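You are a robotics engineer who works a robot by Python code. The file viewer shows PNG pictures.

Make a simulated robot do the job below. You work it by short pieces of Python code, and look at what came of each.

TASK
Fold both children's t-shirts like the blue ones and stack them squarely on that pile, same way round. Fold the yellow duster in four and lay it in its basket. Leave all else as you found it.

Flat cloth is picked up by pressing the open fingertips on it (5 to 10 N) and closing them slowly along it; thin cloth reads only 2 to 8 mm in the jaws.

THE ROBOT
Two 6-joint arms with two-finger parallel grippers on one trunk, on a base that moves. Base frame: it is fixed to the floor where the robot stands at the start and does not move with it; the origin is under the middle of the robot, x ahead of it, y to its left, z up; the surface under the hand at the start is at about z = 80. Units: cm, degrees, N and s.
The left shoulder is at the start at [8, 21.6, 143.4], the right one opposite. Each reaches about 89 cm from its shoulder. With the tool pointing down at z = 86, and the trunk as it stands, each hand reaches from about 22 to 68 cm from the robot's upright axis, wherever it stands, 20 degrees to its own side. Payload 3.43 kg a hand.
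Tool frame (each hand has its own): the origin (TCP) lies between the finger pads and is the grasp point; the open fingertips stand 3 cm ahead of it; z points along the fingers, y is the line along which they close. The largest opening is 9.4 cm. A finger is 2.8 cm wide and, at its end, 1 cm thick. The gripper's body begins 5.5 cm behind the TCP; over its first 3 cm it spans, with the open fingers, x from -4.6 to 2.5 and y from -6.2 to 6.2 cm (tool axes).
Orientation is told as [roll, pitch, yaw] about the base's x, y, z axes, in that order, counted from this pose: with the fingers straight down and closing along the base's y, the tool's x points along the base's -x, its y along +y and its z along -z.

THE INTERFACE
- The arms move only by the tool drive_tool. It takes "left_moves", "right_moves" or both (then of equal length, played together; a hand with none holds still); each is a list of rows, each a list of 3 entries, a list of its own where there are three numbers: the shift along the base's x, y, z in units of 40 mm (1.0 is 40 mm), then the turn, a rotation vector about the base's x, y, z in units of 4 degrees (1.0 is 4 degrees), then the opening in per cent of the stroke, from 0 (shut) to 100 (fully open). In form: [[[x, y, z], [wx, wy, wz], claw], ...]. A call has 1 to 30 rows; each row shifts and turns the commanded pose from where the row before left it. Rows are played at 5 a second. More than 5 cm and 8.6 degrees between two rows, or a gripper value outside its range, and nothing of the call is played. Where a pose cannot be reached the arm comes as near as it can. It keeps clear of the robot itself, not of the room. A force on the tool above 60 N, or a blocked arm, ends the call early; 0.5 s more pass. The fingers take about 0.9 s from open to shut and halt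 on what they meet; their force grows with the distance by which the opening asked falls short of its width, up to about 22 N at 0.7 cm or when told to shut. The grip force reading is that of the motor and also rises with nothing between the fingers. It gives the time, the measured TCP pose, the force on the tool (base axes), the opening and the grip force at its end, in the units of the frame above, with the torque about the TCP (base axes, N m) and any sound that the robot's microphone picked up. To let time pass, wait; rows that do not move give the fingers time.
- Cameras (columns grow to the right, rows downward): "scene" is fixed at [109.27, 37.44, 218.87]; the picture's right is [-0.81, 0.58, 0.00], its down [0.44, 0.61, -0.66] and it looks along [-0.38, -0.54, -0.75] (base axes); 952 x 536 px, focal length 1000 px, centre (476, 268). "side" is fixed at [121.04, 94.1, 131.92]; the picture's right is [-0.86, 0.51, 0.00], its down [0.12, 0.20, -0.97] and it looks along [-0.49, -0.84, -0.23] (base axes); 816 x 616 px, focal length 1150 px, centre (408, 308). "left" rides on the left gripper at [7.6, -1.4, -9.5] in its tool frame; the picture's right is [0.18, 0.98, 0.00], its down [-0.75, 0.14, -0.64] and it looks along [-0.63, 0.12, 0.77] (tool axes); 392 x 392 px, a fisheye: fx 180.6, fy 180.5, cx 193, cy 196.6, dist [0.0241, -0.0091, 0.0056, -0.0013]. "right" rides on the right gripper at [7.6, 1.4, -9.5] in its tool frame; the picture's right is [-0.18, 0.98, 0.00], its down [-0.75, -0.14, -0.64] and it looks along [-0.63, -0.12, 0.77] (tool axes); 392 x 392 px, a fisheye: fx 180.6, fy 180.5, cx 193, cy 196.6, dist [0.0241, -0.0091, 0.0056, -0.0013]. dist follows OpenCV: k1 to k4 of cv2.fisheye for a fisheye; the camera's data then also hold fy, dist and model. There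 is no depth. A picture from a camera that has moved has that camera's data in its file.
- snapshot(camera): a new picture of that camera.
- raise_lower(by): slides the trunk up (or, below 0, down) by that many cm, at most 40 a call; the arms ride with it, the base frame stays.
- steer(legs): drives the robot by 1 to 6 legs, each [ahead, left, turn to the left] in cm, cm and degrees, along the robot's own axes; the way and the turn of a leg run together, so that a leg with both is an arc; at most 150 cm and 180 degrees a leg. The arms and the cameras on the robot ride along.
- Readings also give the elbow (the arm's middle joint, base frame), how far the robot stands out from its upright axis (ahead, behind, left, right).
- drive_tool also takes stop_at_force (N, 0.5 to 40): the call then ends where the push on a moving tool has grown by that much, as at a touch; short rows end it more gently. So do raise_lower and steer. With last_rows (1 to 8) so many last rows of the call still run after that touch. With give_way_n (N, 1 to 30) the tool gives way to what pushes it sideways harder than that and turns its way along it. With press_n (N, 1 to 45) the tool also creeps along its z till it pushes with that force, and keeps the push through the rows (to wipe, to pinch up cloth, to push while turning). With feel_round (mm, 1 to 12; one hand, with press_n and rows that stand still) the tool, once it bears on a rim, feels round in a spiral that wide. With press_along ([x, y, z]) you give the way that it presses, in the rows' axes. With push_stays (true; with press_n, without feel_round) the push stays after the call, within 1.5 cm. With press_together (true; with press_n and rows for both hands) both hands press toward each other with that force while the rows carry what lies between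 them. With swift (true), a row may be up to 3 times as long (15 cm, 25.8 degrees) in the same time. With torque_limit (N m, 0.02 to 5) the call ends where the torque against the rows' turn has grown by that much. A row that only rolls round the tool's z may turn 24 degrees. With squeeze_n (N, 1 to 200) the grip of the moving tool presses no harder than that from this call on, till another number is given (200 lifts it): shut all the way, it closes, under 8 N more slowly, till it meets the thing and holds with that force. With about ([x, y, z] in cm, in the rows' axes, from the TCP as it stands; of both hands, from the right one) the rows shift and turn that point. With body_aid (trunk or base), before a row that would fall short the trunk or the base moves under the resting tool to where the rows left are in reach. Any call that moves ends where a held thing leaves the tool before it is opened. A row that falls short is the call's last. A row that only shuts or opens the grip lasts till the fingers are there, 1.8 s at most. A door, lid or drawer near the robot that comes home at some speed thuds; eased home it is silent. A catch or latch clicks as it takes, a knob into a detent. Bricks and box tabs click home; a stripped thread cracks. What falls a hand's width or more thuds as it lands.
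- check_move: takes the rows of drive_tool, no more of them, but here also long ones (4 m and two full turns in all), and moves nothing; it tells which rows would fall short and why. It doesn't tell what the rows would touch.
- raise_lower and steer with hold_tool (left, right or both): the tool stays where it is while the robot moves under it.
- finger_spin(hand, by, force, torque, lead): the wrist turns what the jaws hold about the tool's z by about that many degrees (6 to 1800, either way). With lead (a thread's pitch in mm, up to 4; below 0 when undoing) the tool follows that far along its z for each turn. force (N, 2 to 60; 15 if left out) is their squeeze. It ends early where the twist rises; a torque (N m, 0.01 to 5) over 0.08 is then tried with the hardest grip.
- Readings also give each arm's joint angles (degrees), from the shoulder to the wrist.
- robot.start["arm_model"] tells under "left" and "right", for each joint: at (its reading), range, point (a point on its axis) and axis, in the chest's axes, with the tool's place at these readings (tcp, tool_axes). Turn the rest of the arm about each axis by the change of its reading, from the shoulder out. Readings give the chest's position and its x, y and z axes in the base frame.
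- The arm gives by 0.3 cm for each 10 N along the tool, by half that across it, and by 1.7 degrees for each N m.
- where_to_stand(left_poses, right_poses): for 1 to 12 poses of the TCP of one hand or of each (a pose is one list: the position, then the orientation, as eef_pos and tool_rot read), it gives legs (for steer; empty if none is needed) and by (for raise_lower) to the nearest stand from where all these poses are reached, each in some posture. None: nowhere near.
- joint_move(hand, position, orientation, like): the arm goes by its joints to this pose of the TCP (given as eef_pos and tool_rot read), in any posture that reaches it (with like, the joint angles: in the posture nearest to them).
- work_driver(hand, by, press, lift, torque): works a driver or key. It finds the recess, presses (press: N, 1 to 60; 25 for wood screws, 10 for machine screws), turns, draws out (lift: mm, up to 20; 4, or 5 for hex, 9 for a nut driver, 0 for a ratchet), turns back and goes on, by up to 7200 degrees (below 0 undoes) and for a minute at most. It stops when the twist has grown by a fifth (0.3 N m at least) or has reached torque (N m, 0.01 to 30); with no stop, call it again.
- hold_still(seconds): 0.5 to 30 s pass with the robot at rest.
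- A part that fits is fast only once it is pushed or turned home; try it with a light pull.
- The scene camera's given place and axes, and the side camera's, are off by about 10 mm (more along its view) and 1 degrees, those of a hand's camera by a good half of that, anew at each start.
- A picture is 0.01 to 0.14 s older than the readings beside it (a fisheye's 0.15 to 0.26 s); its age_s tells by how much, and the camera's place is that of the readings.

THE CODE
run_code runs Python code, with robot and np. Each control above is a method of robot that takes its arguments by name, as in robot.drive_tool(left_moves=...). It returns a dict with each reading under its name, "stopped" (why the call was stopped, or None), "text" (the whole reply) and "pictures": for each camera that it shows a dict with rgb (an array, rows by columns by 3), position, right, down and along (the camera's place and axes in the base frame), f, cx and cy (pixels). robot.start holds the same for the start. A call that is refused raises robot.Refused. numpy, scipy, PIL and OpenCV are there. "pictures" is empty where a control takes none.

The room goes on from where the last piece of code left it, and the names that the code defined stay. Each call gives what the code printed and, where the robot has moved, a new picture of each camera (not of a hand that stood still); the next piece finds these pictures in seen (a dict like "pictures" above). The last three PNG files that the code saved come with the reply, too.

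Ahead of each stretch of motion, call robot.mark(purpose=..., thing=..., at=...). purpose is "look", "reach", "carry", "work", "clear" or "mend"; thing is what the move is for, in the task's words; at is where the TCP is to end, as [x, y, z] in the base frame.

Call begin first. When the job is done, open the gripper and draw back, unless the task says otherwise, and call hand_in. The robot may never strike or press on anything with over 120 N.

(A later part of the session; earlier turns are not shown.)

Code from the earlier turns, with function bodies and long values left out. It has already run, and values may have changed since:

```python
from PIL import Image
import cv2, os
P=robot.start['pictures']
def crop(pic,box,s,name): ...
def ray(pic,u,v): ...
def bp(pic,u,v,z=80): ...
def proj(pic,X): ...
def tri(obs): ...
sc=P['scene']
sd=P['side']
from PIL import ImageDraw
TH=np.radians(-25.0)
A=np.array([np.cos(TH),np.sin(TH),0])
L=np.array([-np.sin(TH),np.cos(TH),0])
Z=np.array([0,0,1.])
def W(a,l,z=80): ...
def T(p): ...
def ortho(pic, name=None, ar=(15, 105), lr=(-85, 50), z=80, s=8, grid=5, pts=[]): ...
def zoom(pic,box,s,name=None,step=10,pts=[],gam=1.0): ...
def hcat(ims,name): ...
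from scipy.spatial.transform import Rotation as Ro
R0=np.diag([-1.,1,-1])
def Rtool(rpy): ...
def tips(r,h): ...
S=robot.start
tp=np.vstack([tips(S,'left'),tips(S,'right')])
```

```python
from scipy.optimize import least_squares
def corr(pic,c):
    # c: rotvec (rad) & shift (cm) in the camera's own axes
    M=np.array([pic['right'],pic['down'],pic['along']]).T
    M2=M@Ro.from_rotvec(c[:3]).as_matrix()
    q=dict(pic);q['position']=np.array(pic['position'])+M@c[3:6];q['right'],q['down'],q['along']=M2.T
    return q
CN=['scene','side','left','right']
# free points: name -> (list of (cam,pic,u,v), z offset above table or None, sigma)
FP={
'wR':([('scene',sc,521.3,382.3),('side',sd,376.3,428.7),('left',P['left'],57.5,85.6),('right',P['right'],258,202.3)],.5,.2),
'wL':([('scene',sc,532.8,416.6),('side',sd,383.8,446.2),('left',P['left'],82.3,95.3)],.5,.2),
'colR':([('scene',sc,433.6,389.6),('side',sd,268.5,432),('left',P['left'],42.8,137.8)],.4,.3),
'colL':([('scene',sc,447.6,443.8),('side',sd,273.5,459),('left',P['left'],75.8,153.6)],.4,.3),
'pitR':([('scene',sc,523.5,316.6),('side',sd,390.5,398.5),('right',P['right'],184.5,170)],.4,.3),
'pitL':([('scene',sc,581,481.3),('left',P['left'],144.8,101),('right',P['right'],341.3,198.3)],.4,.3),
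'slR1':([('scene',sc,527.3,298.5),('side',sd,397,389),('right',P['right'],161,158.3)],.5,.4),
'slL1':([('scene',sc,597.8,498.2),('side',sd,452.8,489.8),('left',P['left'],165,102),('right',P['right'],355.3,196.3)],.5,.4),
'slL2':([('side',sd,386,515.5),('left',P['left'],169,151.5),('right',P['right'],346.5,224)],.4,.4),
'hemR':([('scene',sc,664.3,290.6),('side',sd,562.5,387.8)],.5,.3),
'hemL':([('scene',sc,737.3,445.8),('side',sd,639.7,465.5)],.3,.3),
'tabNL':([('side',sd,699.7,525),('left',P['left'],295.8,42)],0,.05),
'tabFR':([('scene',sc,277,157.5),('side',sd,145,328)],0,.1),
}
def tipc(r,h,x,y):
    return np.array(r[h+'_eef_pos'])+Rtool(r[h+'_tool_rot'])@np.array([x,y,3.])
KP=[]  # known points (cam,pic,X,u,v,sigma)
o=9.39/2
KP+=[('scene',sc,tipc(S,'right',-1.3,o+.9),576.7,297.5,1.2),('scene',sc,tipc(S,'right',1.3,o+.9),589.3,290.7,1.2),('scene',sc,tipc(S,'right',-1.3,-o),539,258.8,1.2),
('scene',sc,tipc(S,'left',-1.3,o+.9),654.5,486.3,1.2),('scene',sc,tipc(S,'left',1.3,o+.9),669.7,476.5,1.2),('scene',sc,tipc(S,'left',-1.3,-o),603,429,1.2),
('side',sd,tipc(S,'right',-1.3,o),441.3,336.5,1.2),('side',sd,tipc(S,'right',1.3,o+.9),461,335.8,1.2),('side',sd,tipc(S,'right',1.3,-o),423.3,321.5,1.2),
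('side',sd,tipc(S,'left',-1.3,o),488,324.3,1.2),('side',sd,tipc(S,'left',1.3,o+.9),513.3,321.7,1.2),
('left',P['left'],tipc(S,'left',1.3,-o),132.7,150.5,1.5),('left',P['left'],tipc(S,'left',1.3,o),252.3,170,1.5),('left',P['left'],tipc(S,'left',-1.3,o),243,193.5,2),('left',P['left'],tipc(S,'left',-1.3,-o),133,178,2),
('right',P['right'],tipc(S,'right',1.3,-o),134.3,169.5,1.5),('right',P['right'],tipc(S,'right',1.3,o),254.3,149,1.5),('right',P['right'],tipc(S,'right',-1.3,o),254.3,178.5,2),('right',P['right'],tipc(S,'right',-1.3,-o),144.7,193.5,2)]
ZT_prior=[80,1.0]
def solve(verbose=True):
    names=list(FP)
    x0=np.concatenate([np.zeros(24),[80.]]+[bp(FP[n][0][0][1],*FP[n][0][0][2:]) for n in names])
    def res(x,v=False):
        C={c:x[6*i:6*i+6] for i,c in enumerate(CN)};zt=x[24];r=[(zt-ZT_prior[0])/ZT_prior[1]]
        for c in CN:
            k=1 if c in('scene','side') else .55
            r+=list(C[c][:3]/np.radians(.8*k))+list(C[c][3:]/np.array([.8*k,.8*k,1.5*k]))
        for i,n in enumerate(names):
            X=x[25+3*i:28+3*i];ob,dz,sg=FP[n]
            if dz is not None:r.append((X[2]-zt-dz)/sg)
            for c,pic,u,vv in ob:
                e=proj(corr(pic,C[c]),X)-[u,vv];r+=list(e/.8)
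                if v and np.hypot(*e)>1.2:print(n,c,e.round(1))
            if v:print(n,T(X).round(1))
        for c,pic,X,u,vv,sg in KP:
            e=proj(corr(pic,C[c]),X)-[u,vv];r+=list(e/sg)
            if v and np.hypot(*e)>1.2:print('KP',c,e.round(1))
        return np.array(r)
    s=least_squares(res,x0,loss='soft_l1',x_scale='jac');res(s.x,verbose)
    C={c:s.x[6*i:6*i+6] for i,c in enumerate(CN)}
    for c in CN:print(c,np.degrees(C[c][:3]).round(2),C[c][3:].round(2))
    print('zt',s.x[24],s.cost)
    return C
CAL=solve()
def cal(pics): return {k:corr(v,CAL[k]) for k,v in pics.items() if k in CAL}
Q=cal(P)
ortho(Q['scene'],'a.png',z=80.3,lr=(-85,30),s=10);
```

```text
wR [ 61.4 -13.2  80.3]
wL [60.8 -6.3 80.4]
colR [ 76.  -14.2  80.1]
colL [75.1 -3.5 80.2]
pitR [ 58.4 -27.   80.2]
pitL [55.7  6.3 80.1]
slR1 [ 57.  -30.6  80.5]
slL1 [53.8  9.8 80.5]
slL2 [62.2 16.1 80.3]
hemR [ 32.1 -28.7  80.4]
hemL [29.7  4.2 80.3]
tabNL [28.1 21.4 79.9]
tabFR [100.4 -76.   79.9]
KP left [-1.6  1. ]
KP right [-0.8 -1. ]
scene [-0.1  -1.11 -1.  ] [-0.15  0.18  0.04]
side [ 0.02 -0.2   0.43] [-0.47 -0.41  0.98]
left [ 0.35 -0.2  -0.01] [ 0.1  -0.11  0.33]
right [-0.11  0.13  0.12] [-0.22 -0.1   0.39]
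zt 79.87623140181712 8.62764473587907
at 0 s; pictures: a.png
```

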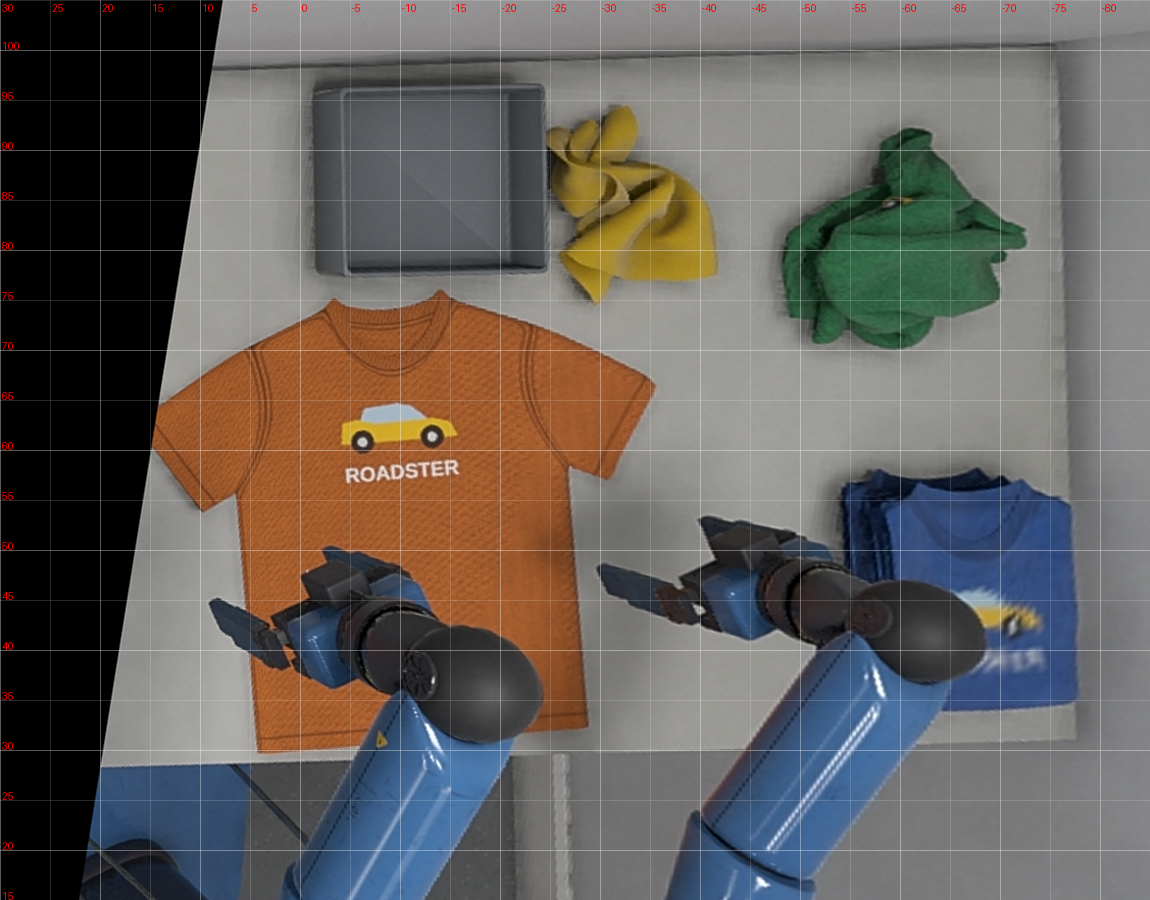

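```python
TH=np.radians(-23.35)
A=np.array([np.cos(TH),np.sin(TH),0]);L=np.array([-np.sin(TH),np.cos(TH),0])
qs,qd=Q['scene'],Q['side']
for n,(u,v) in dict(tabFR=(277,157.5),tabNR=(606,116),tabN=(780,535),tabF=(306,535)).items(): print(n,T(bp(qs,u,v,79.9)).round(1))
print('tabNL',T(bp(qd,699.7,525,79.9)).round(1))
for n,ob in dict(colFar=[(qs,489,145.5),(qd,376,306.5)],colNear=[(qs,499.5,181),(qd,383.5,318)],colBotFar=[(qs,487.5,161),(qd,374.5,329)],colBotNear=[(qs,496.5,195),(qd,379,342.5)],botcorner=[(qs,507,206),(qd,388,350)]).items():
    X,e=tri(ob);print(n,T(X).round(1),e)
# stays: planes through camera and the two image lines
def line3(p1,a1,b1,p2,a2,b2,zs):
    n1=np.cross(ray(p1,*a1),ray(p1,*b1));n2=np.cross(ray(p2,*a2),ray(p2,*b2))
    return [np.linalg.solve(np.array([n1,n2,Z]),[n1@p1['position'],n2@p2['position'],z]).round(1) for z in zs]
print(line3(qs,(750,457),(950,142),qd,(700,616),(745,245),[20,76,80,120]))
print(line3(qs,(833,533),(950,275),qd,(719,616),(790,245),[20,76,80,120]))
print(line3(qs,(833,533),(950,275),qd,(700,616),(745,245),[20,76,80,120]))
# right wall: skirting on the floor
print(T(bp(qs,700,318,0)),T(bp(qs,930,287,0)))
hcat([zoom(sc,(310,145,450,255),6,step=20,gam=.7),zoom(P['right'],(0,180,90,270),6,step=20,gam=.8)],'a.png')
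zoom(sd,(140,290,330,420),6,'b.png',step=20,gam=.7)
zoom(sc,(305,255,445,365),8,'c.png',step=20,gam=.8)
```

```text
tabFR [ 98.1 -78.8  79.9]
tabNR [ 28.6 -78.7  79.9]
tabN [28.8 18.9 79.9]
tabF [98.4  5.7 79.9]
tabNL [28.7 20.6 79.9]
colFar [ 55.9 -68.8  84.9] [array([ 0.2, -0.1]), array([-0.1,  0.1])]
colNear [ 55.8 -58.1  85.3] [array([ 1.1, -0.3]), array([-1.1,  0.3])]
colBotFar [ 56.2 -68.9  80.7] [array([ 0. , -0.1]), array([0.1, 0. ])]
colBotNear [ 56.3 -58.9  80.8] [array([ 0.1, -0.1]), array([0. , 0.1])]
botcorner [ 54.9 -56.1  80.1] [array([-0.6,  0.1]), array([ 0.8, -0.1])]
[array([  8.2, -19.8,  20. ]), array([ 10.9, -12.9,  76. ]), array([ 11.1, -12.4,  80. ]), array([ 13.1,  -7.4, 120. ])]
[array([64.7, 29. , 20. ]), array([38. , 14.8, 76. ]), array([36. , 13.8, 80. ]), array([ 17. ,   3.7, 120. ])]
[array([58.1, 26.2, 20. ]), array([43.5, 17.2, 76. ]), array([42.5, 16.5, 80. ]), array([ 32. ,  10.1, 120. ])]
[ -6.81018856 -80.64634738   0.        ] [-74.93003846 -79.14561767   0.        ]
at 0 s; pictures: a.png, b.png, c.png
```

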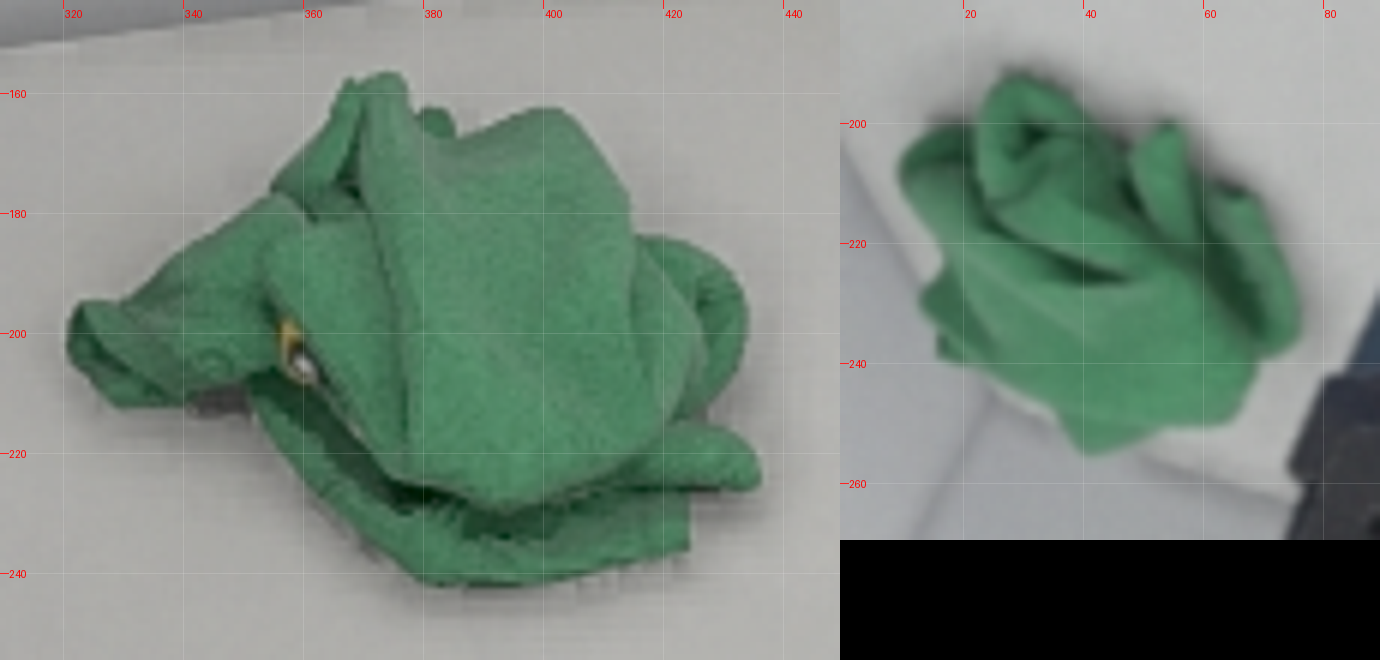

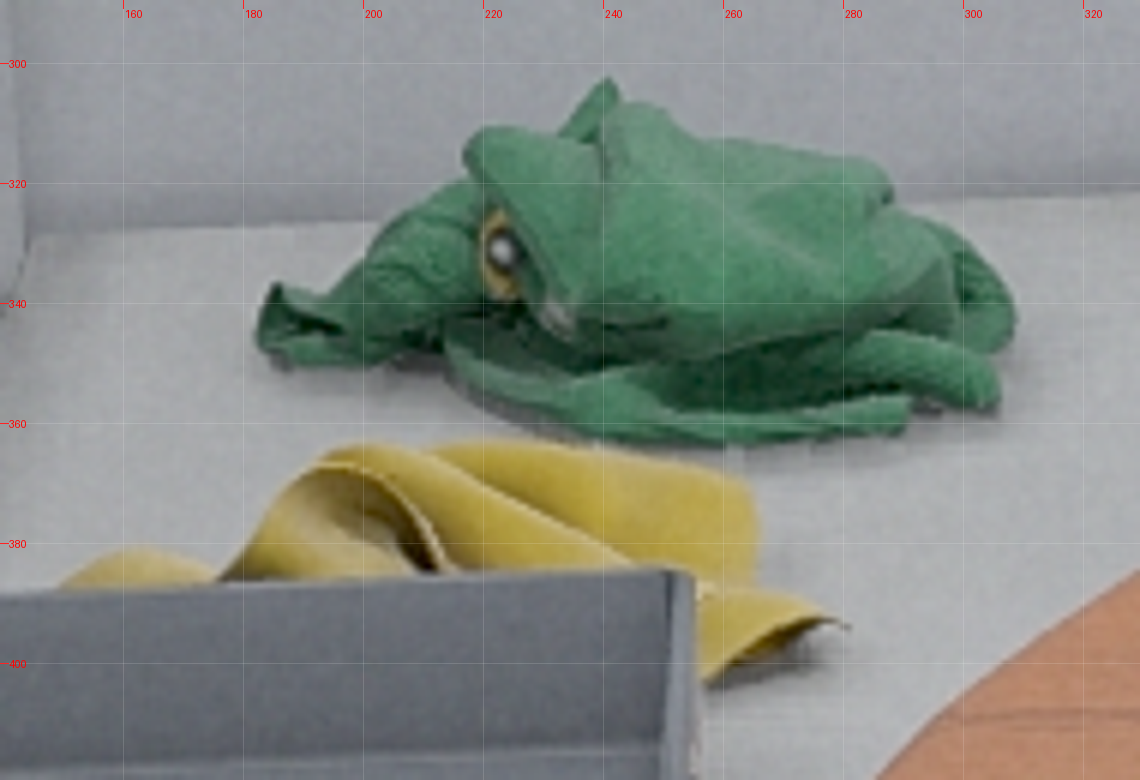

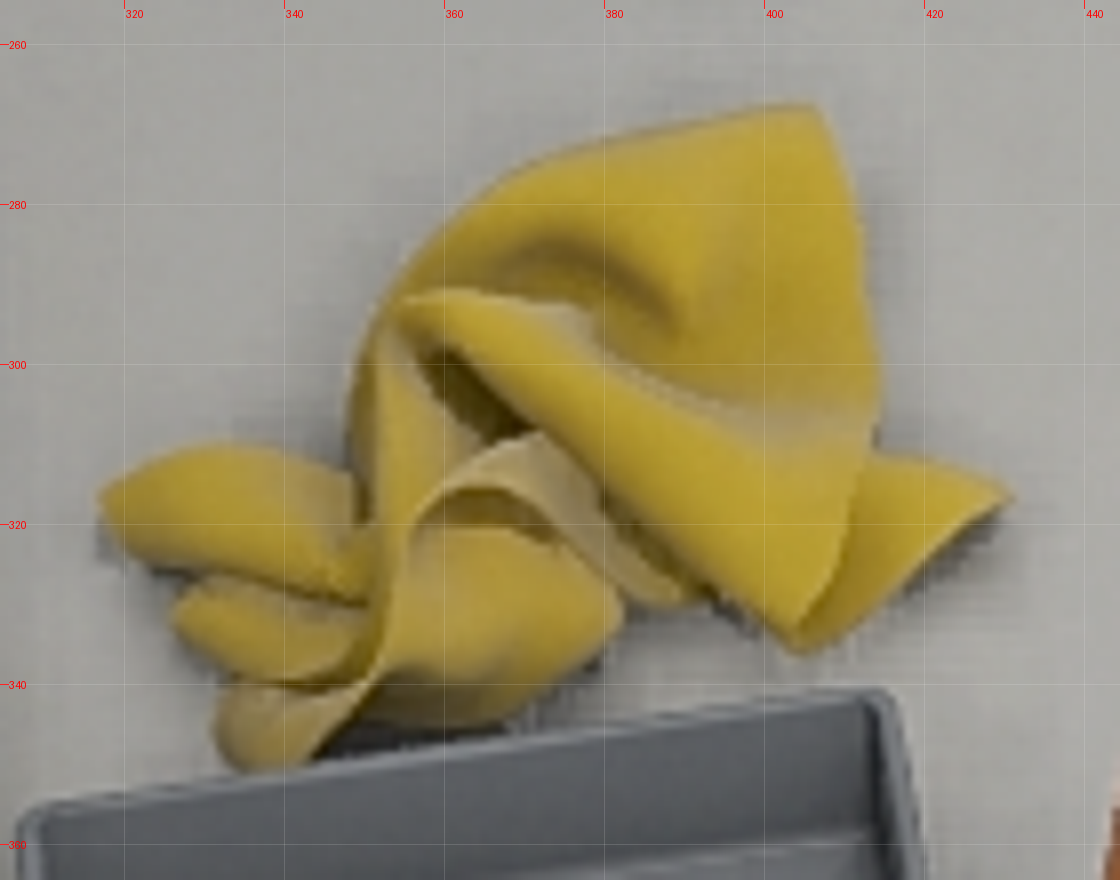

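```python
AM=robot.start['arm_model']
def fk(h,q,full=False):
    m=AM[h];Rr=np.eye(3);t=np.zeros(3);pts=[]
    for i in range(7):
        p=np.array(m['point'][i]);pts.append(Rr@p+t)
        if i==2:continue
        ax=np.array(m['axis'][i]);ax/=np.linalg.norm(ax)
        Ri=cv2.Rodrigues(ax*np.radians(q[i]-m['at'][i]))[0]
        t=t+Rr@(p-Ri@p);Rr=Rr@Ri
    p=Rr@np.array(m['tcp'])+t;R=Rr@np.array(m['tool_axes']).T
    return (p,R,np.array(pts)) if full else (p,R)
IDX=[0,1,3,4,5,6]
def ik(h,p,R,q0):
    rg=np.array(AM[h]['range'])[IDX]
    def f(x):
        q=np.zeros(7);q[IDX]=x;pp,RR=fk(h,q)
        return np.concatenate([pp-p,cv2.Rodrigues(RR@R.T)[0].ravel()*30])
    s=least_squares(f,np.clip(np.array(q0)[IDX],rg[:,0]+.01,rg[:,1]-.01),bounds=(rg[:,0],rg[:,1]),max_nfev=40)
    q=np.zeros(7);q[IDX]=s.x
    return q,np.linalg.norm(s.fun)
RT=np.array([A,L,Z]).T   # table->base
def Rz(d):return Ro.from_euler('z',d,degrees=True).as_matrix()
def ori(yaw=0,tilt=0,tdir=0):
    # table frame: yaw of the tool, then fingers leaned by tilt toward direction tdir (0 = away, 90 = left)
    ax=np.array([np.sin(np.radians(tdir)),-np.cos(np.radians(tdir)),0])
    return Ro.from_rotvec(ax*np.radians(tilt)).as_matrix()@Rz(yaw)@R0
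def tcp(tip,R): return np.array(tip,float)-3*R[:,2]
def sim(h,poses,stand,q0=None,v=True):
    # poses: (tip, R) in the table frame; stand: a,l,heading,chest z
    Rc=Rz(stand[2]);c=np.array([stand[0],stand[1],stand[3]]);out=[]
    q=q0 if q0 is not None else [0,30,0,80,0,-100,0]
    for tip,R in poses:
        q,e=ik(h,Rc.T@(tcp(tip,R)-c),Rc.T@R,q);pts=fk(h,q,True)[2]@Rc.T+c
        if v:print(h,np.round(tip),'q',q[IDX].round(0),'err %.1f'%e,'elb',pts[3].round(),'wr',pts[5].round())
        out.append((q,e,pts))
    return out
print(ori(0,30,0)[:,2])
for st in [(6,-11,0,150),(8,-11,0,140)]:
    print(st)
    sim('left',[((70,3,80),ori(-90,15)),((70,3,100),ori(-90,20)),((70,3,123),ori(-90,35)),((60,3,118),ori(-90,45)),((50,3,108),ori(-90,45)),((40,3,95),ori(-90,40)),((34,3,82),ori(-90,30))],st)
ortho(Q['scene'],'a.png',z=85.1,ar=(25,62),lr=(-80,-48),s=22);
ortho(Q['scene'],'b.png',z=80.3,ar=(25,85),lr=(-45,22),s=16);
```

```text
[ 0.5        0.        -0.8660254]
(6, -11, 0, 150)
left [70  3 80] q [ -9.  41.  12.  -4. -38. -79.] err 0.8 elb [ 40.   7. 125.] wr [ 63.   3. 103.]
left [ 70   3 100] q [ -9.  22.  83.  -3. -85. -81.] err 0.0 elb [ 31.   8. 118.] wr [ 62.   3. 122.]
left [ 70   3 123] q [ -10.   28.  113.   -6. -106.  -83.] err 0.0 elb [ 34.   7. 120.] wr [ 57.   3. 142.]
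left [ 60   3 118] q [-14.   3. 133. -10. -93. -80.] err 0.0 elb [ 20.   9. 114.] wr [ 43.   3. 135.]
left [ 50   3 108] q [-21. -21. 136. -16. -72. -70.] err 0.0 elb [  5.  14. 115.] wr [ 33.   3. 125.]
left [40  3 95] q [-35. -36. 123. -26. -55. -46.] err 0.0 elb [ -1.  21. 118.] wr [ 25.   3. 113.]
left [34  3 82] q [-42. -33. 101. -27. -48. -33.] err 0.0 elb [  2.  22. 118.] wr [ 22.   3. 102.]
(8, -11, 0, 140)
left [70  3 80] q [ -9.  22.  66.  -2. -73. -81.] err 0.0 elb [ 33.   8. 108.] wr [ 64.   3. 103.]
left [ 70   3 100] q [  -9.   23.   99.   -3. -103.  -82.] err 0.0 elb [ 34.   8. 108.] wr [ 62.   3. 122.]
left [ 70   3 123] q [ -11.   36.  118.   -7. -115.  -85.] err 3.1 elb [ 40.   6. 113.] wr [ 57.   3. 140.]
left [ 60   3 118] q [ -15.   16.  143.  -12. -115.  -84.] err 0.0 elb [ 29.   7. 106.] wr [ 43.   3. 135.]
left [ 50   3 108] q [-24. -13. 147. -18. -92. -73.] err 2.3 elb [ 12.  12. 104.] wr [ 35.   2. 123.]
left [40  3 95] q [-40. -39. 142. -26. -72. -48.] err 0.0 elb [  1.  24. 110.] wr [ 25.   3. 113.]
left [34  3 82] q [-50. -41. 123. -25. -64. -32.] err 0.0 elb [  3.  27. 110.] wr [ 22.   3. 102.]
at 0 s; pictures: a.png, b.png
```

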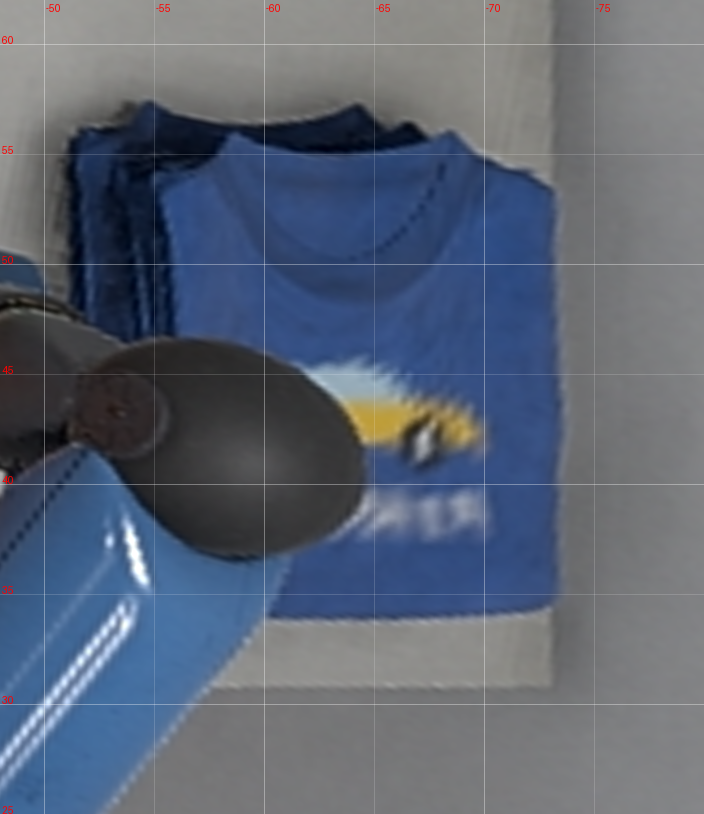

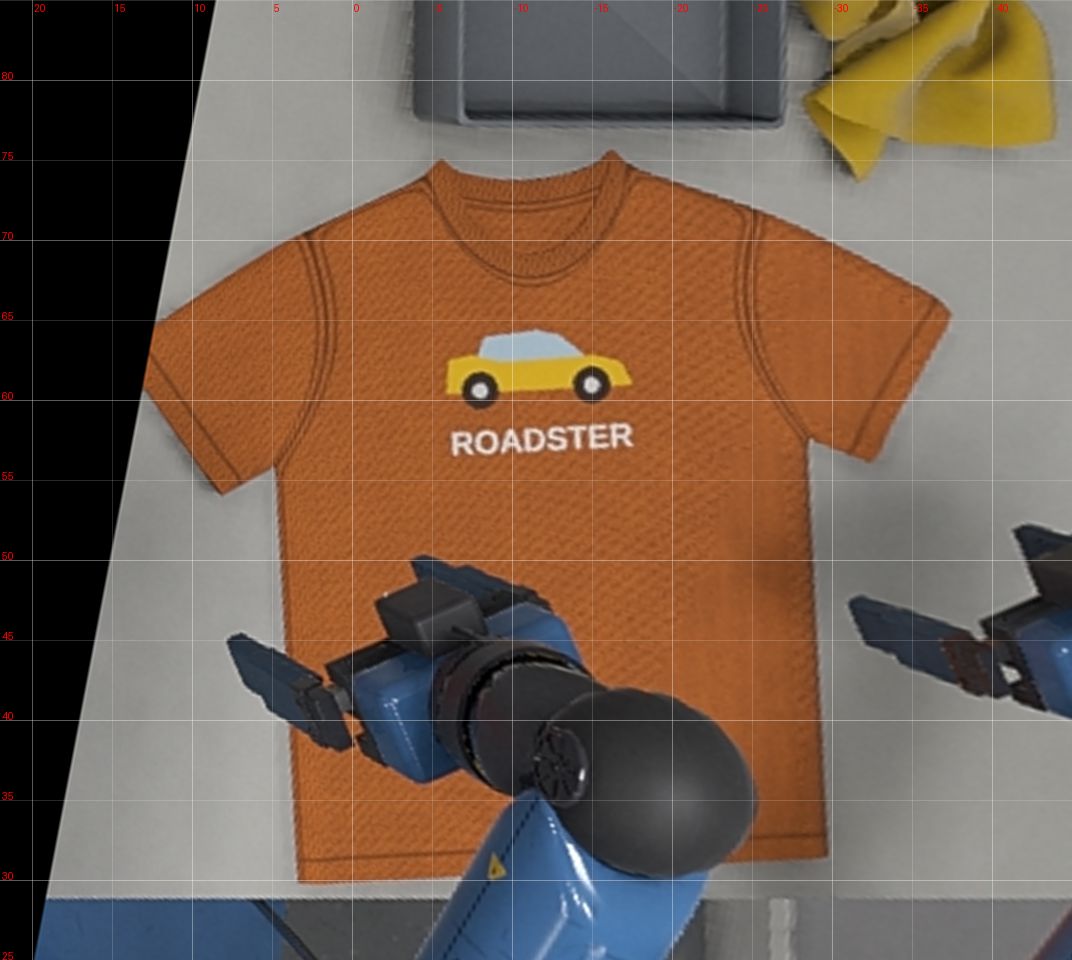

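```python
from scipy.interpolate import PchipInterpolator, CubicSpline
from scipy.spatial.transform import Slerp
ST=dict(robot.start); OP={'left':100.,'right':100.}
def upd(r):
    for k,v in r.items():
        if k!='pictures': ST[k]=v
    return r
def pose(h):
    R=RT.T@Rtool(ST[h+'_tool_rot']);p=T(ST[h+'_eef_pos']);return p+3*R[:,2],R
def stand():
    c=T(ST['chest position']);x=np.array(ST['chest axes'][0]);return (c[0],c[1],np.degrees(np.arctan2(x@L,x@A)),c[2])
def show(r=None):
    if r is not None and r.get('stopped'):print('STOPPED:',r['stopped'])
    for h in('left','right'):
        p,R=pose(h);print(h,'tip',p.round(1),'z',R[:,2].round(2),'x',R[:,0].round(2),'open',ST[h+'_opening'],'gf',ST[h+'_grasp_force'],'F',ST[h+'_force'],'q',np.round(ST[h+'_joint angles'])[IDX])
    print('stand',np.round(stand(),1),'t',ST['time_s'])
def mark(purpose,thing,tip=None,R=None):
    if tip is None: robot.mark(purpose=purpose,thing=thing);return
    p=RT@tcp(tip,R if R is not None else R0);robot.mark(purpose=purpose,thing=thing,at=[float(round(x,1)) for x in p])
def plan(left=None,right=None,v=3.6,w=7.0,n=None,ease=True,smooth=True):
    # waypoints: (tip,R or None,opening in cm or None); both lists of one length; returns the sampled poses
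    H={h:wp for h,wp in(('left',left),('right',right)) if wp}
    K={}
    for h,wp in H.items():
        p,R=pose(h);ps=[p];Rs=[R];os_=[OP[h]]
        for x in wp:
            ps.append(np.array(x[0],float) if x[0] is not None else ps[-1]);Rs.append(x[1] if len(x)>1 and x[1] is not None else Rs[-1]);os_.append(min(100,x[2]/9.4*100) if len(x)>2 and x[2] is not None else os_[-1])
        K[h]=(np.array(ps),Ro.from_matrix(np.array(Rs)),np.array(os_))
    d=np.max([np.maximum(np.linalg.norm(np.diff(ps,axis=0),axis=1)/v,np.degrees((Rs[1:]*Rs[:-1].inv()).magnitude())/w) for ps,Rs,_ in K.values()],axis=0)
    d=np.maximum(d,.3);t=np.r_[0,np.cumsum(d)]
    N=n or int(np.ceil(t[-1]+(1.5 if ease else 0)))
    while True:
        wt=np.ones(N)
        if ease and N>=4: wt[0]=wt[-1]=.45;wt[1]=wt[-2]=.85
        s=np.minimum(np.r_[0,np.cumsum(wt)]/wt.sum()*t[-1],t[-1]);out={};ok=True
        for h,(ps,Rs,os_) in K.items():
            pp=PchipInterpolator(t,ps)(s) if smooth else np.stack([np.interp(s,t,ps[:,i]) for i in range(3)],1)
            RR=Slerp(t,Rs)(s);oo=np.interp(s,t,os_);c=pp-3*RR.as_matrix()[:,:,2]
            dp=np.diff(c,axis=0);dr=np.degrees((RR[1:]*RR[:-1].inv()).as_rotvec())
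            if np.linalg.norm(dp,axis=1).max()>4.9 or np.linalg.norm(dr,axis=1).max()>8.5: ok=False
            out[h]=dict(rows=[[list(map(float,RT@a/4)),list(map(float,RT@b/4)),float(np.clip(o,0,100))] for a,b,o in zip(dp,dr,oo[1:])],tips=pp,R=RR.as_matrix())
        if ok:return out
        N+=1
def check(pl):
    N=len(next(iter(pl.values()))['rows'])
    if N>30:
        k=int(np.ceil(N/30));kw={}
        for h,x in pl.items():
            rows=[]
            for i in range(0,N,k):
                ch=x['rows'][i:i+k];R=Ro.identity()
                for c in ch:R=Ro.from_rotvec(np.radians(np.array(c[1])*4))*R
                rows.append([list(np.sum([c[0] for c in ch],0)),list(np.degrees(R.as_rotvec())/4),ch[-1][2]])
            kw[h+'_moves']=rows
    else: kw={h+'_moves':x['rows'] for h,x in pl.items()}
    print(N,'rows:',robot.check_move(**kw)['text'][:900])
def run(pl,quiet=False,**kw):
    N=len(next(iter(pl.values()))['rows'])
    for i in range(0,N,30):
        r=upd(robot.drive_tool(**{h+'_moves':x['rows'][i:i+30] for h,x in pl.items()},**kw))
        for h,x in pl.items():OP[h]=x['rows'][i:i+30][-1][2]
        if r['stopped']:break
    if not quiet or r['stopped']:show(r)
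    return r
def goto(a,l,hd):
    s=stand();d=Rz(-s[2])@np.array([a-s[0],l-s[1],0]);return d[0],d[1],hd-s[2]
def leg(a,l,hd):
    # one arc leg (constant body velocity) that ends at the given stand
    x,y,t=goto(a,l,hd);th=np.radians(t)
    if abs(th)<1e-3:return [float(x),float(y),float(t)]
    M=np.array([[np.sin(th),-(1-np.cos(th))],[1-np.cos(th),np.sin(th)]])/th
    u=np.linalg.solve(M,[x,y]);return [float(u[0]),float(u[1]),float(t)]
show()
print(goto(7.5,-11,0),leg(7.5,-11,0))
mark('reach','orange t-shirt',(66.7,4.2,84))
r=upd(robot.steer(legs=[leg(7.5,-11,0)]));print(r['text']);show(r)
```

```text
left tip [ 52.7  13.6 103. ] z [ 0. -0. -1.] x [-0.92 -0.4  -0.  ] open 9.39 gf 0.1 F [0.0, 0.0, 0.0] q [ -33.   36.   79.    0. -115.   33.]
right tip [ 51.2 -28.7  90.6] z [ 0.  0. -1.] x [-0.92 -0.4   0.  ] open 9.39 gf 0.0 F [0.0, 0.0, 0.0] q [  42.    4.  105.    0. -109.  -42.]
stand [  0.   -0.   23.4 143.4] t 0.0
(np.float64(2.495941075570911), np.float64(-13.051710740478603), np.float64(-23.35)) [5.120810785279847, -12.36197750772663, -23.35]
time_s: 2.2
left_eef_pos: [48.39, -42.19, 105.94]
left_tool_rot: [0.0, 0.0, -23.6]
left_force: [0.5, -0.6, -1.4]
left_ft_torque: [0.0, 0.0, 0.06]
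left_opening: 9.39
left_grasp_force: 0.0
left_joint angles: [-33.2, 36.1, 0.0, 79.1, 0.0, -115.1, 33.2]
left_elbow: [31.8, -16.7, 116.3]
right_eef_pos: [16.56, -69.96, 93.56]
right_tool_rot: [0.1, 0.0, -23.6]
right_force: [-0.2, 0.8, 0.5]
right_ft_torque: [-0.07, 0.07, 0.0]
right_opening: 9.39
right_grasp_force: 0.0
right_joint angles: [42.1, 3.7, 0.0, 105.0, 0.0, -108.7, -42.1]
right_elbow: [3.7, -41.3, 107.5]
trunk travel left (down, up): [-76.6, 7.4]
robot x, y, heading: [2.11, -12.8, -23.4]
stands out: [59.0, 40.0, 36.0, 53.0]
chest position: [2.47, -13.08, 143.41]
chest axes: [[0.9168, -0.3993, -0.0004], [0.3993, 0.9168, 0.0015], [-0.0002, -0.0015, 1.0]]
left tip [ 61.1 -19.6 102.9] z [ 0.  0. -1.] x [-1.  0.  0.] open 9.39 gf 0.0 F [0.5, -0.6, -1.4] q [ -33.   36.   79.    0. -115.   33.]
right tip [ 42.9 -57.7  90.6] z [ 0.  0. -1.] x [-1.  0. -0.] open 9.39 gf 0.0 F [-0.2, 0.8, 0.5] q [  42.    4.  105.    0. -109.  -42.]
stand [  7.5 -11.   -0.2 143.4] t 2.2
at 2 s; pictures: scene, right, left, side
```

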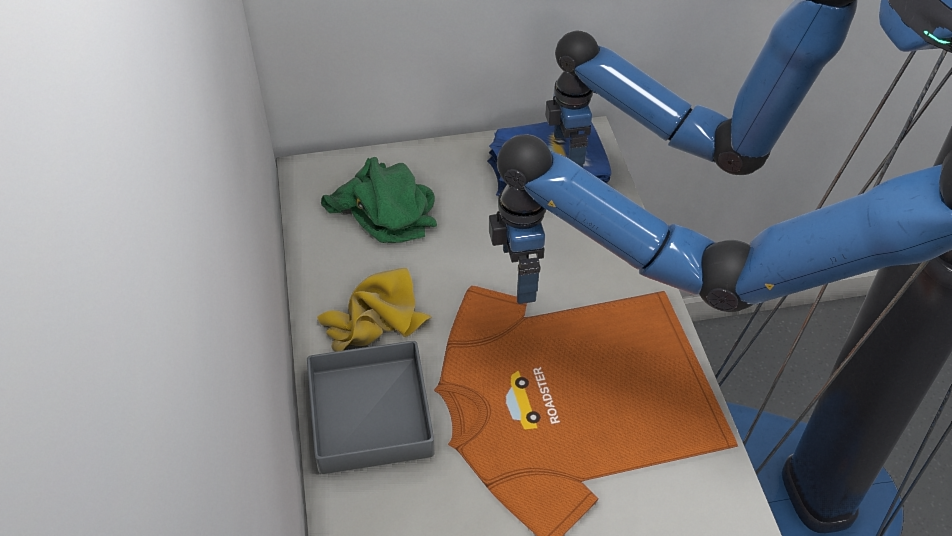

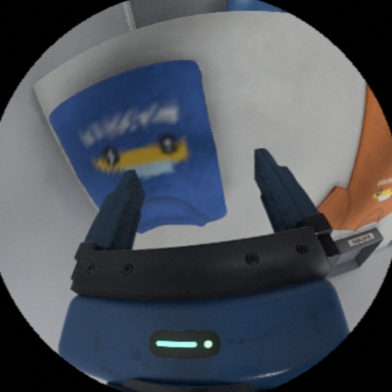

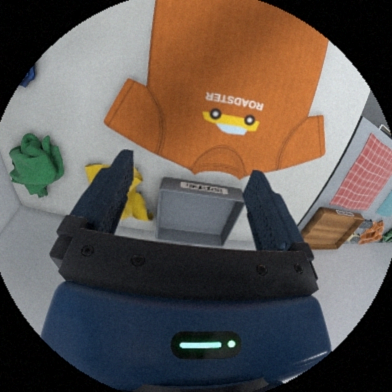

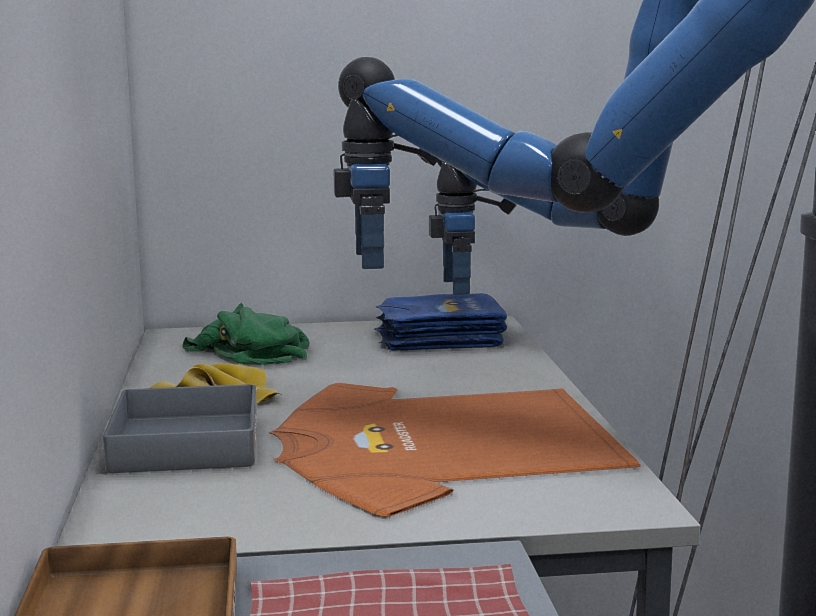

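```python
P1=seen;Q1=cal(seen)
zoom(seen['side'],(365,280,525,360),7,'a.png',step=20,gam=.55)
im=zoom(seen['left'],(150,170,260,215),8,step=0).rotate(180);im2=zoom(P['left'],(15,130,85,175),8,step=0).rotate(210,expand=True);hcat([im,im2],'b.png')
ortho(Q1['left'],'c.png',z=80.3,ar=(25,100),lr=(-80,25),s=10)
for n,ob in dict(foldNearTop=[(Q1['scene'],610,175),(Q1['side'],504,311)],foldFar=[(Q1['scene'],589,118),(Q1['side'],488,294)]).items():
    X,e=tri(ob);print(n,T(X).round(1),e)
print(line3(Q1['scene'],(750,456),(836,230),Q1['side'],(679,500),(783,150),[20,76,80,120]))
print(line3(Q1['scene'],(758,470),(920,272),Q1['side'],(706,560),(800,205),[20,76,80,120]))
RL=ori(-90);RR_=ori(90)
gL=np.array([66.7,4.2,80.3]);gR=np.array([68.3,-26.6,80.3])
pl=plan(left=[(gL+[-1.5,-5,10],ori(-70),6),(gL+[0,0,1.5],RL,4)],right=[(gR+[-5,-6,8],ori(70),6),(gR+[0,0,1.5],RR_,4)])
check(pl)
sim('left',[(gL,RL)],stand());sim('right',[(gR,RR_)],stand());
```

```text
foldNearTop [ 35.3 -54.3  86.7] [array([ 0., -0.]), array([0.1, 0. ])]
foldFar [ 34.6 -72.2  85.7] [array([-0.1, -0. ]), array([0.2, 0. ])]
[array([70.6, 17.4, 20. ]), array([ 16.8, -12.6,  76. ]), array([ 12.9, -14.8,  80. ]), array([-25.6, -36.2, 120. ])]
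[array([ 21.7, -15. ,  20. ]), array([14. , -8.1, 76. ]), array([13.5, -7.6, 80. ]), array([  8. ,  -2.7, 120. ])]
15 rows: left hand would fall short: row 2 (row 2: joint 5 at its end (1 is at the shoulder); short by 0.9 cm and 3.0 degrees; another posture of the arm reaches the last pose; with body_aid the robot looks for a place from which the rows are in reach)
left [67.  4. 80.] q [ -7.  30.  49.  -0. -78. -83.] err 0.0 elb [ 37.   8. 114.] wr [ 67.   4. 104.]
right [ 68. -27.  80.] q [ -7.  35.  40.   0. -75. -84.] err 0.0 elb [ 39. -30. 116.] wr [ 68. -27. 104.]
at 2 s; pictures: scene, side, a.png, b.png, c.png
```

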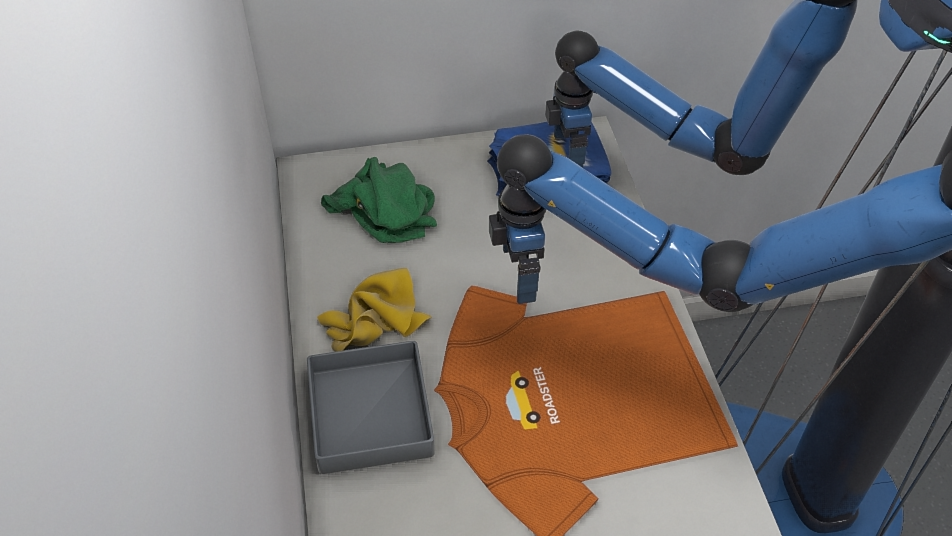

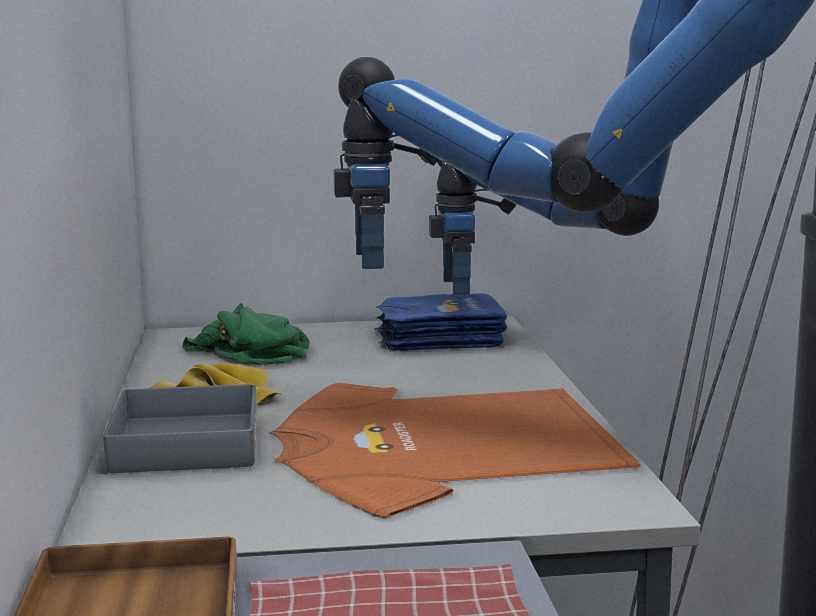

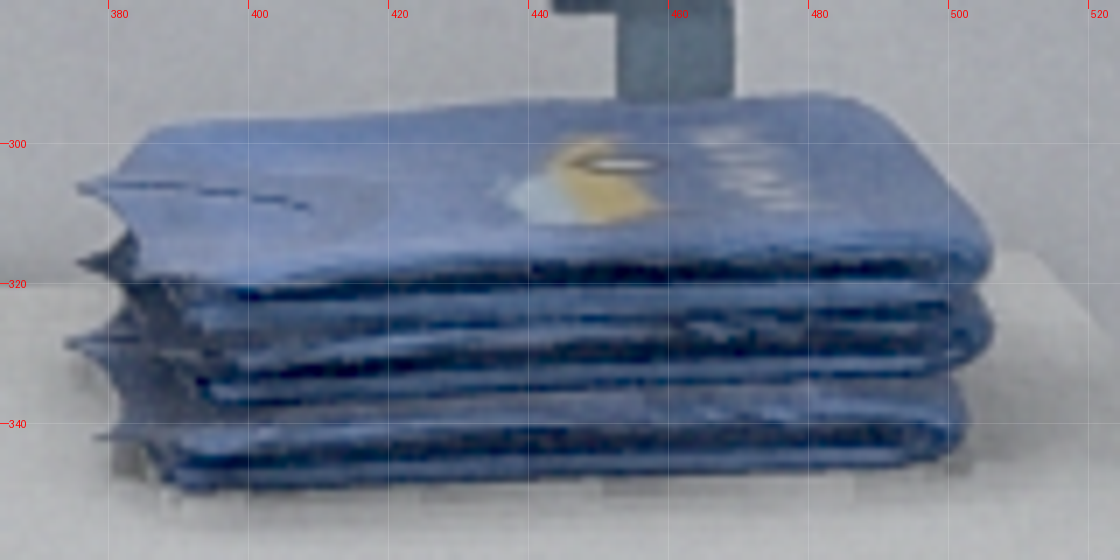

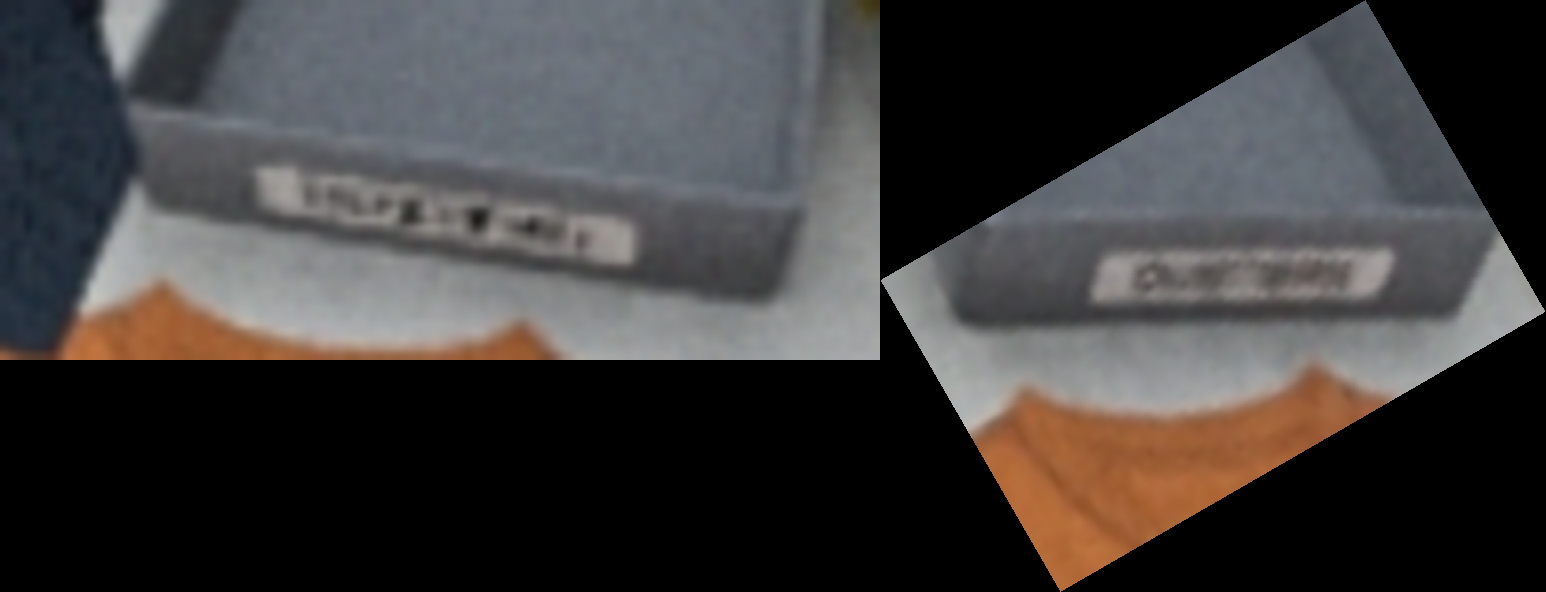

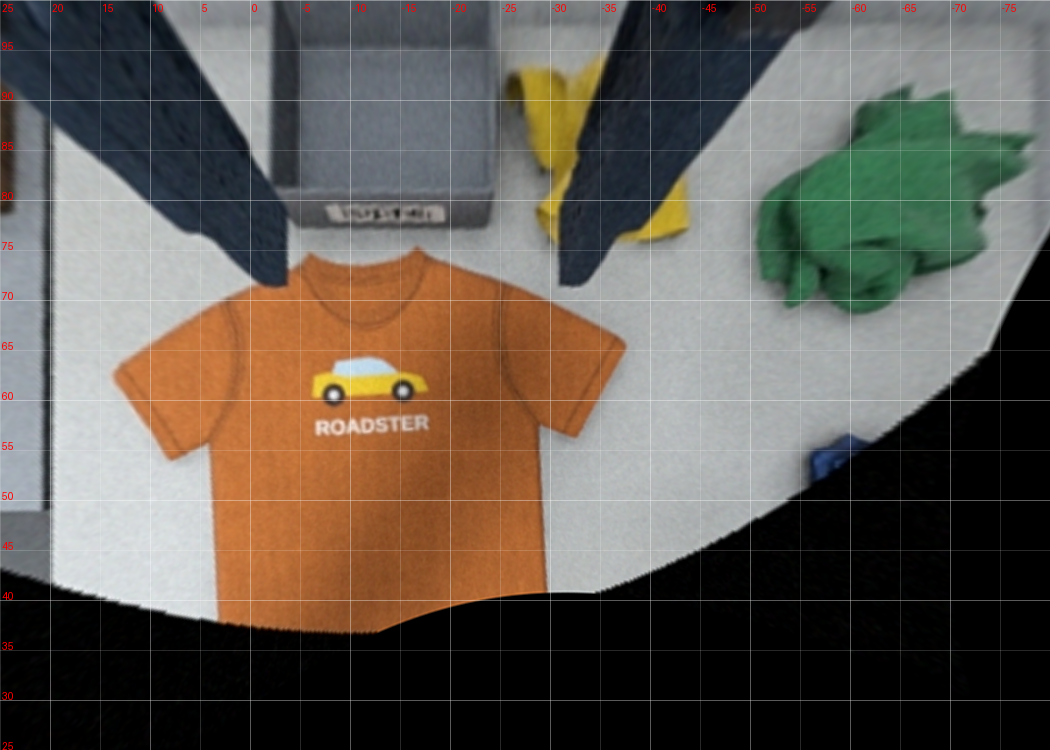

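```python
pl=plan(left=[((62.3,-14,95),ori(-25,5),8),(gL+[-1,-3,7],ori(-75),5),(gL+[0,0,1.2],RL,4)],right=[((50,-49,91),ori(25),8),(gR+[-3,-3.5,6],ori(75),5),(gR+[0,0,1.2],RR_,4)])
check(pl)
t=robot.check_move(left_moves=pl['left']['rows'],right_moves=pl['right']['rows']);print(t.keys())
if 'short' not in t['text'] or 'no row' in t['text'].lower():
    mark('reach','orange t-shirt',gL,RL);run(pl)
```

```text
15 rows: every row is in reach
dict_keys(['stopped', 'text', 'every row is in reach', 'pictures'])
left tip [66.7  4.4 81.6] z [ 0. -0. -1.] x [-0.  1. -0.] open 3.91 gf 0.1 F [0.3, 0.5, 1.0] q [ -7.  29.  53.   0. -81. -83.]
right tip [ 68.3 -26.4  81.6] z [ 0. -0. -1.] x [ 0. -1.  0.] open 3.94 gf 0.1 F [-0.7, -0.4, 0.7] q [ -7.  33.  45.  -0. -78. -84.]
stand [  7.4 -10.8  -0.2 143.4] t 6.0
at 6 s; pictures: scene, right, left, side
```

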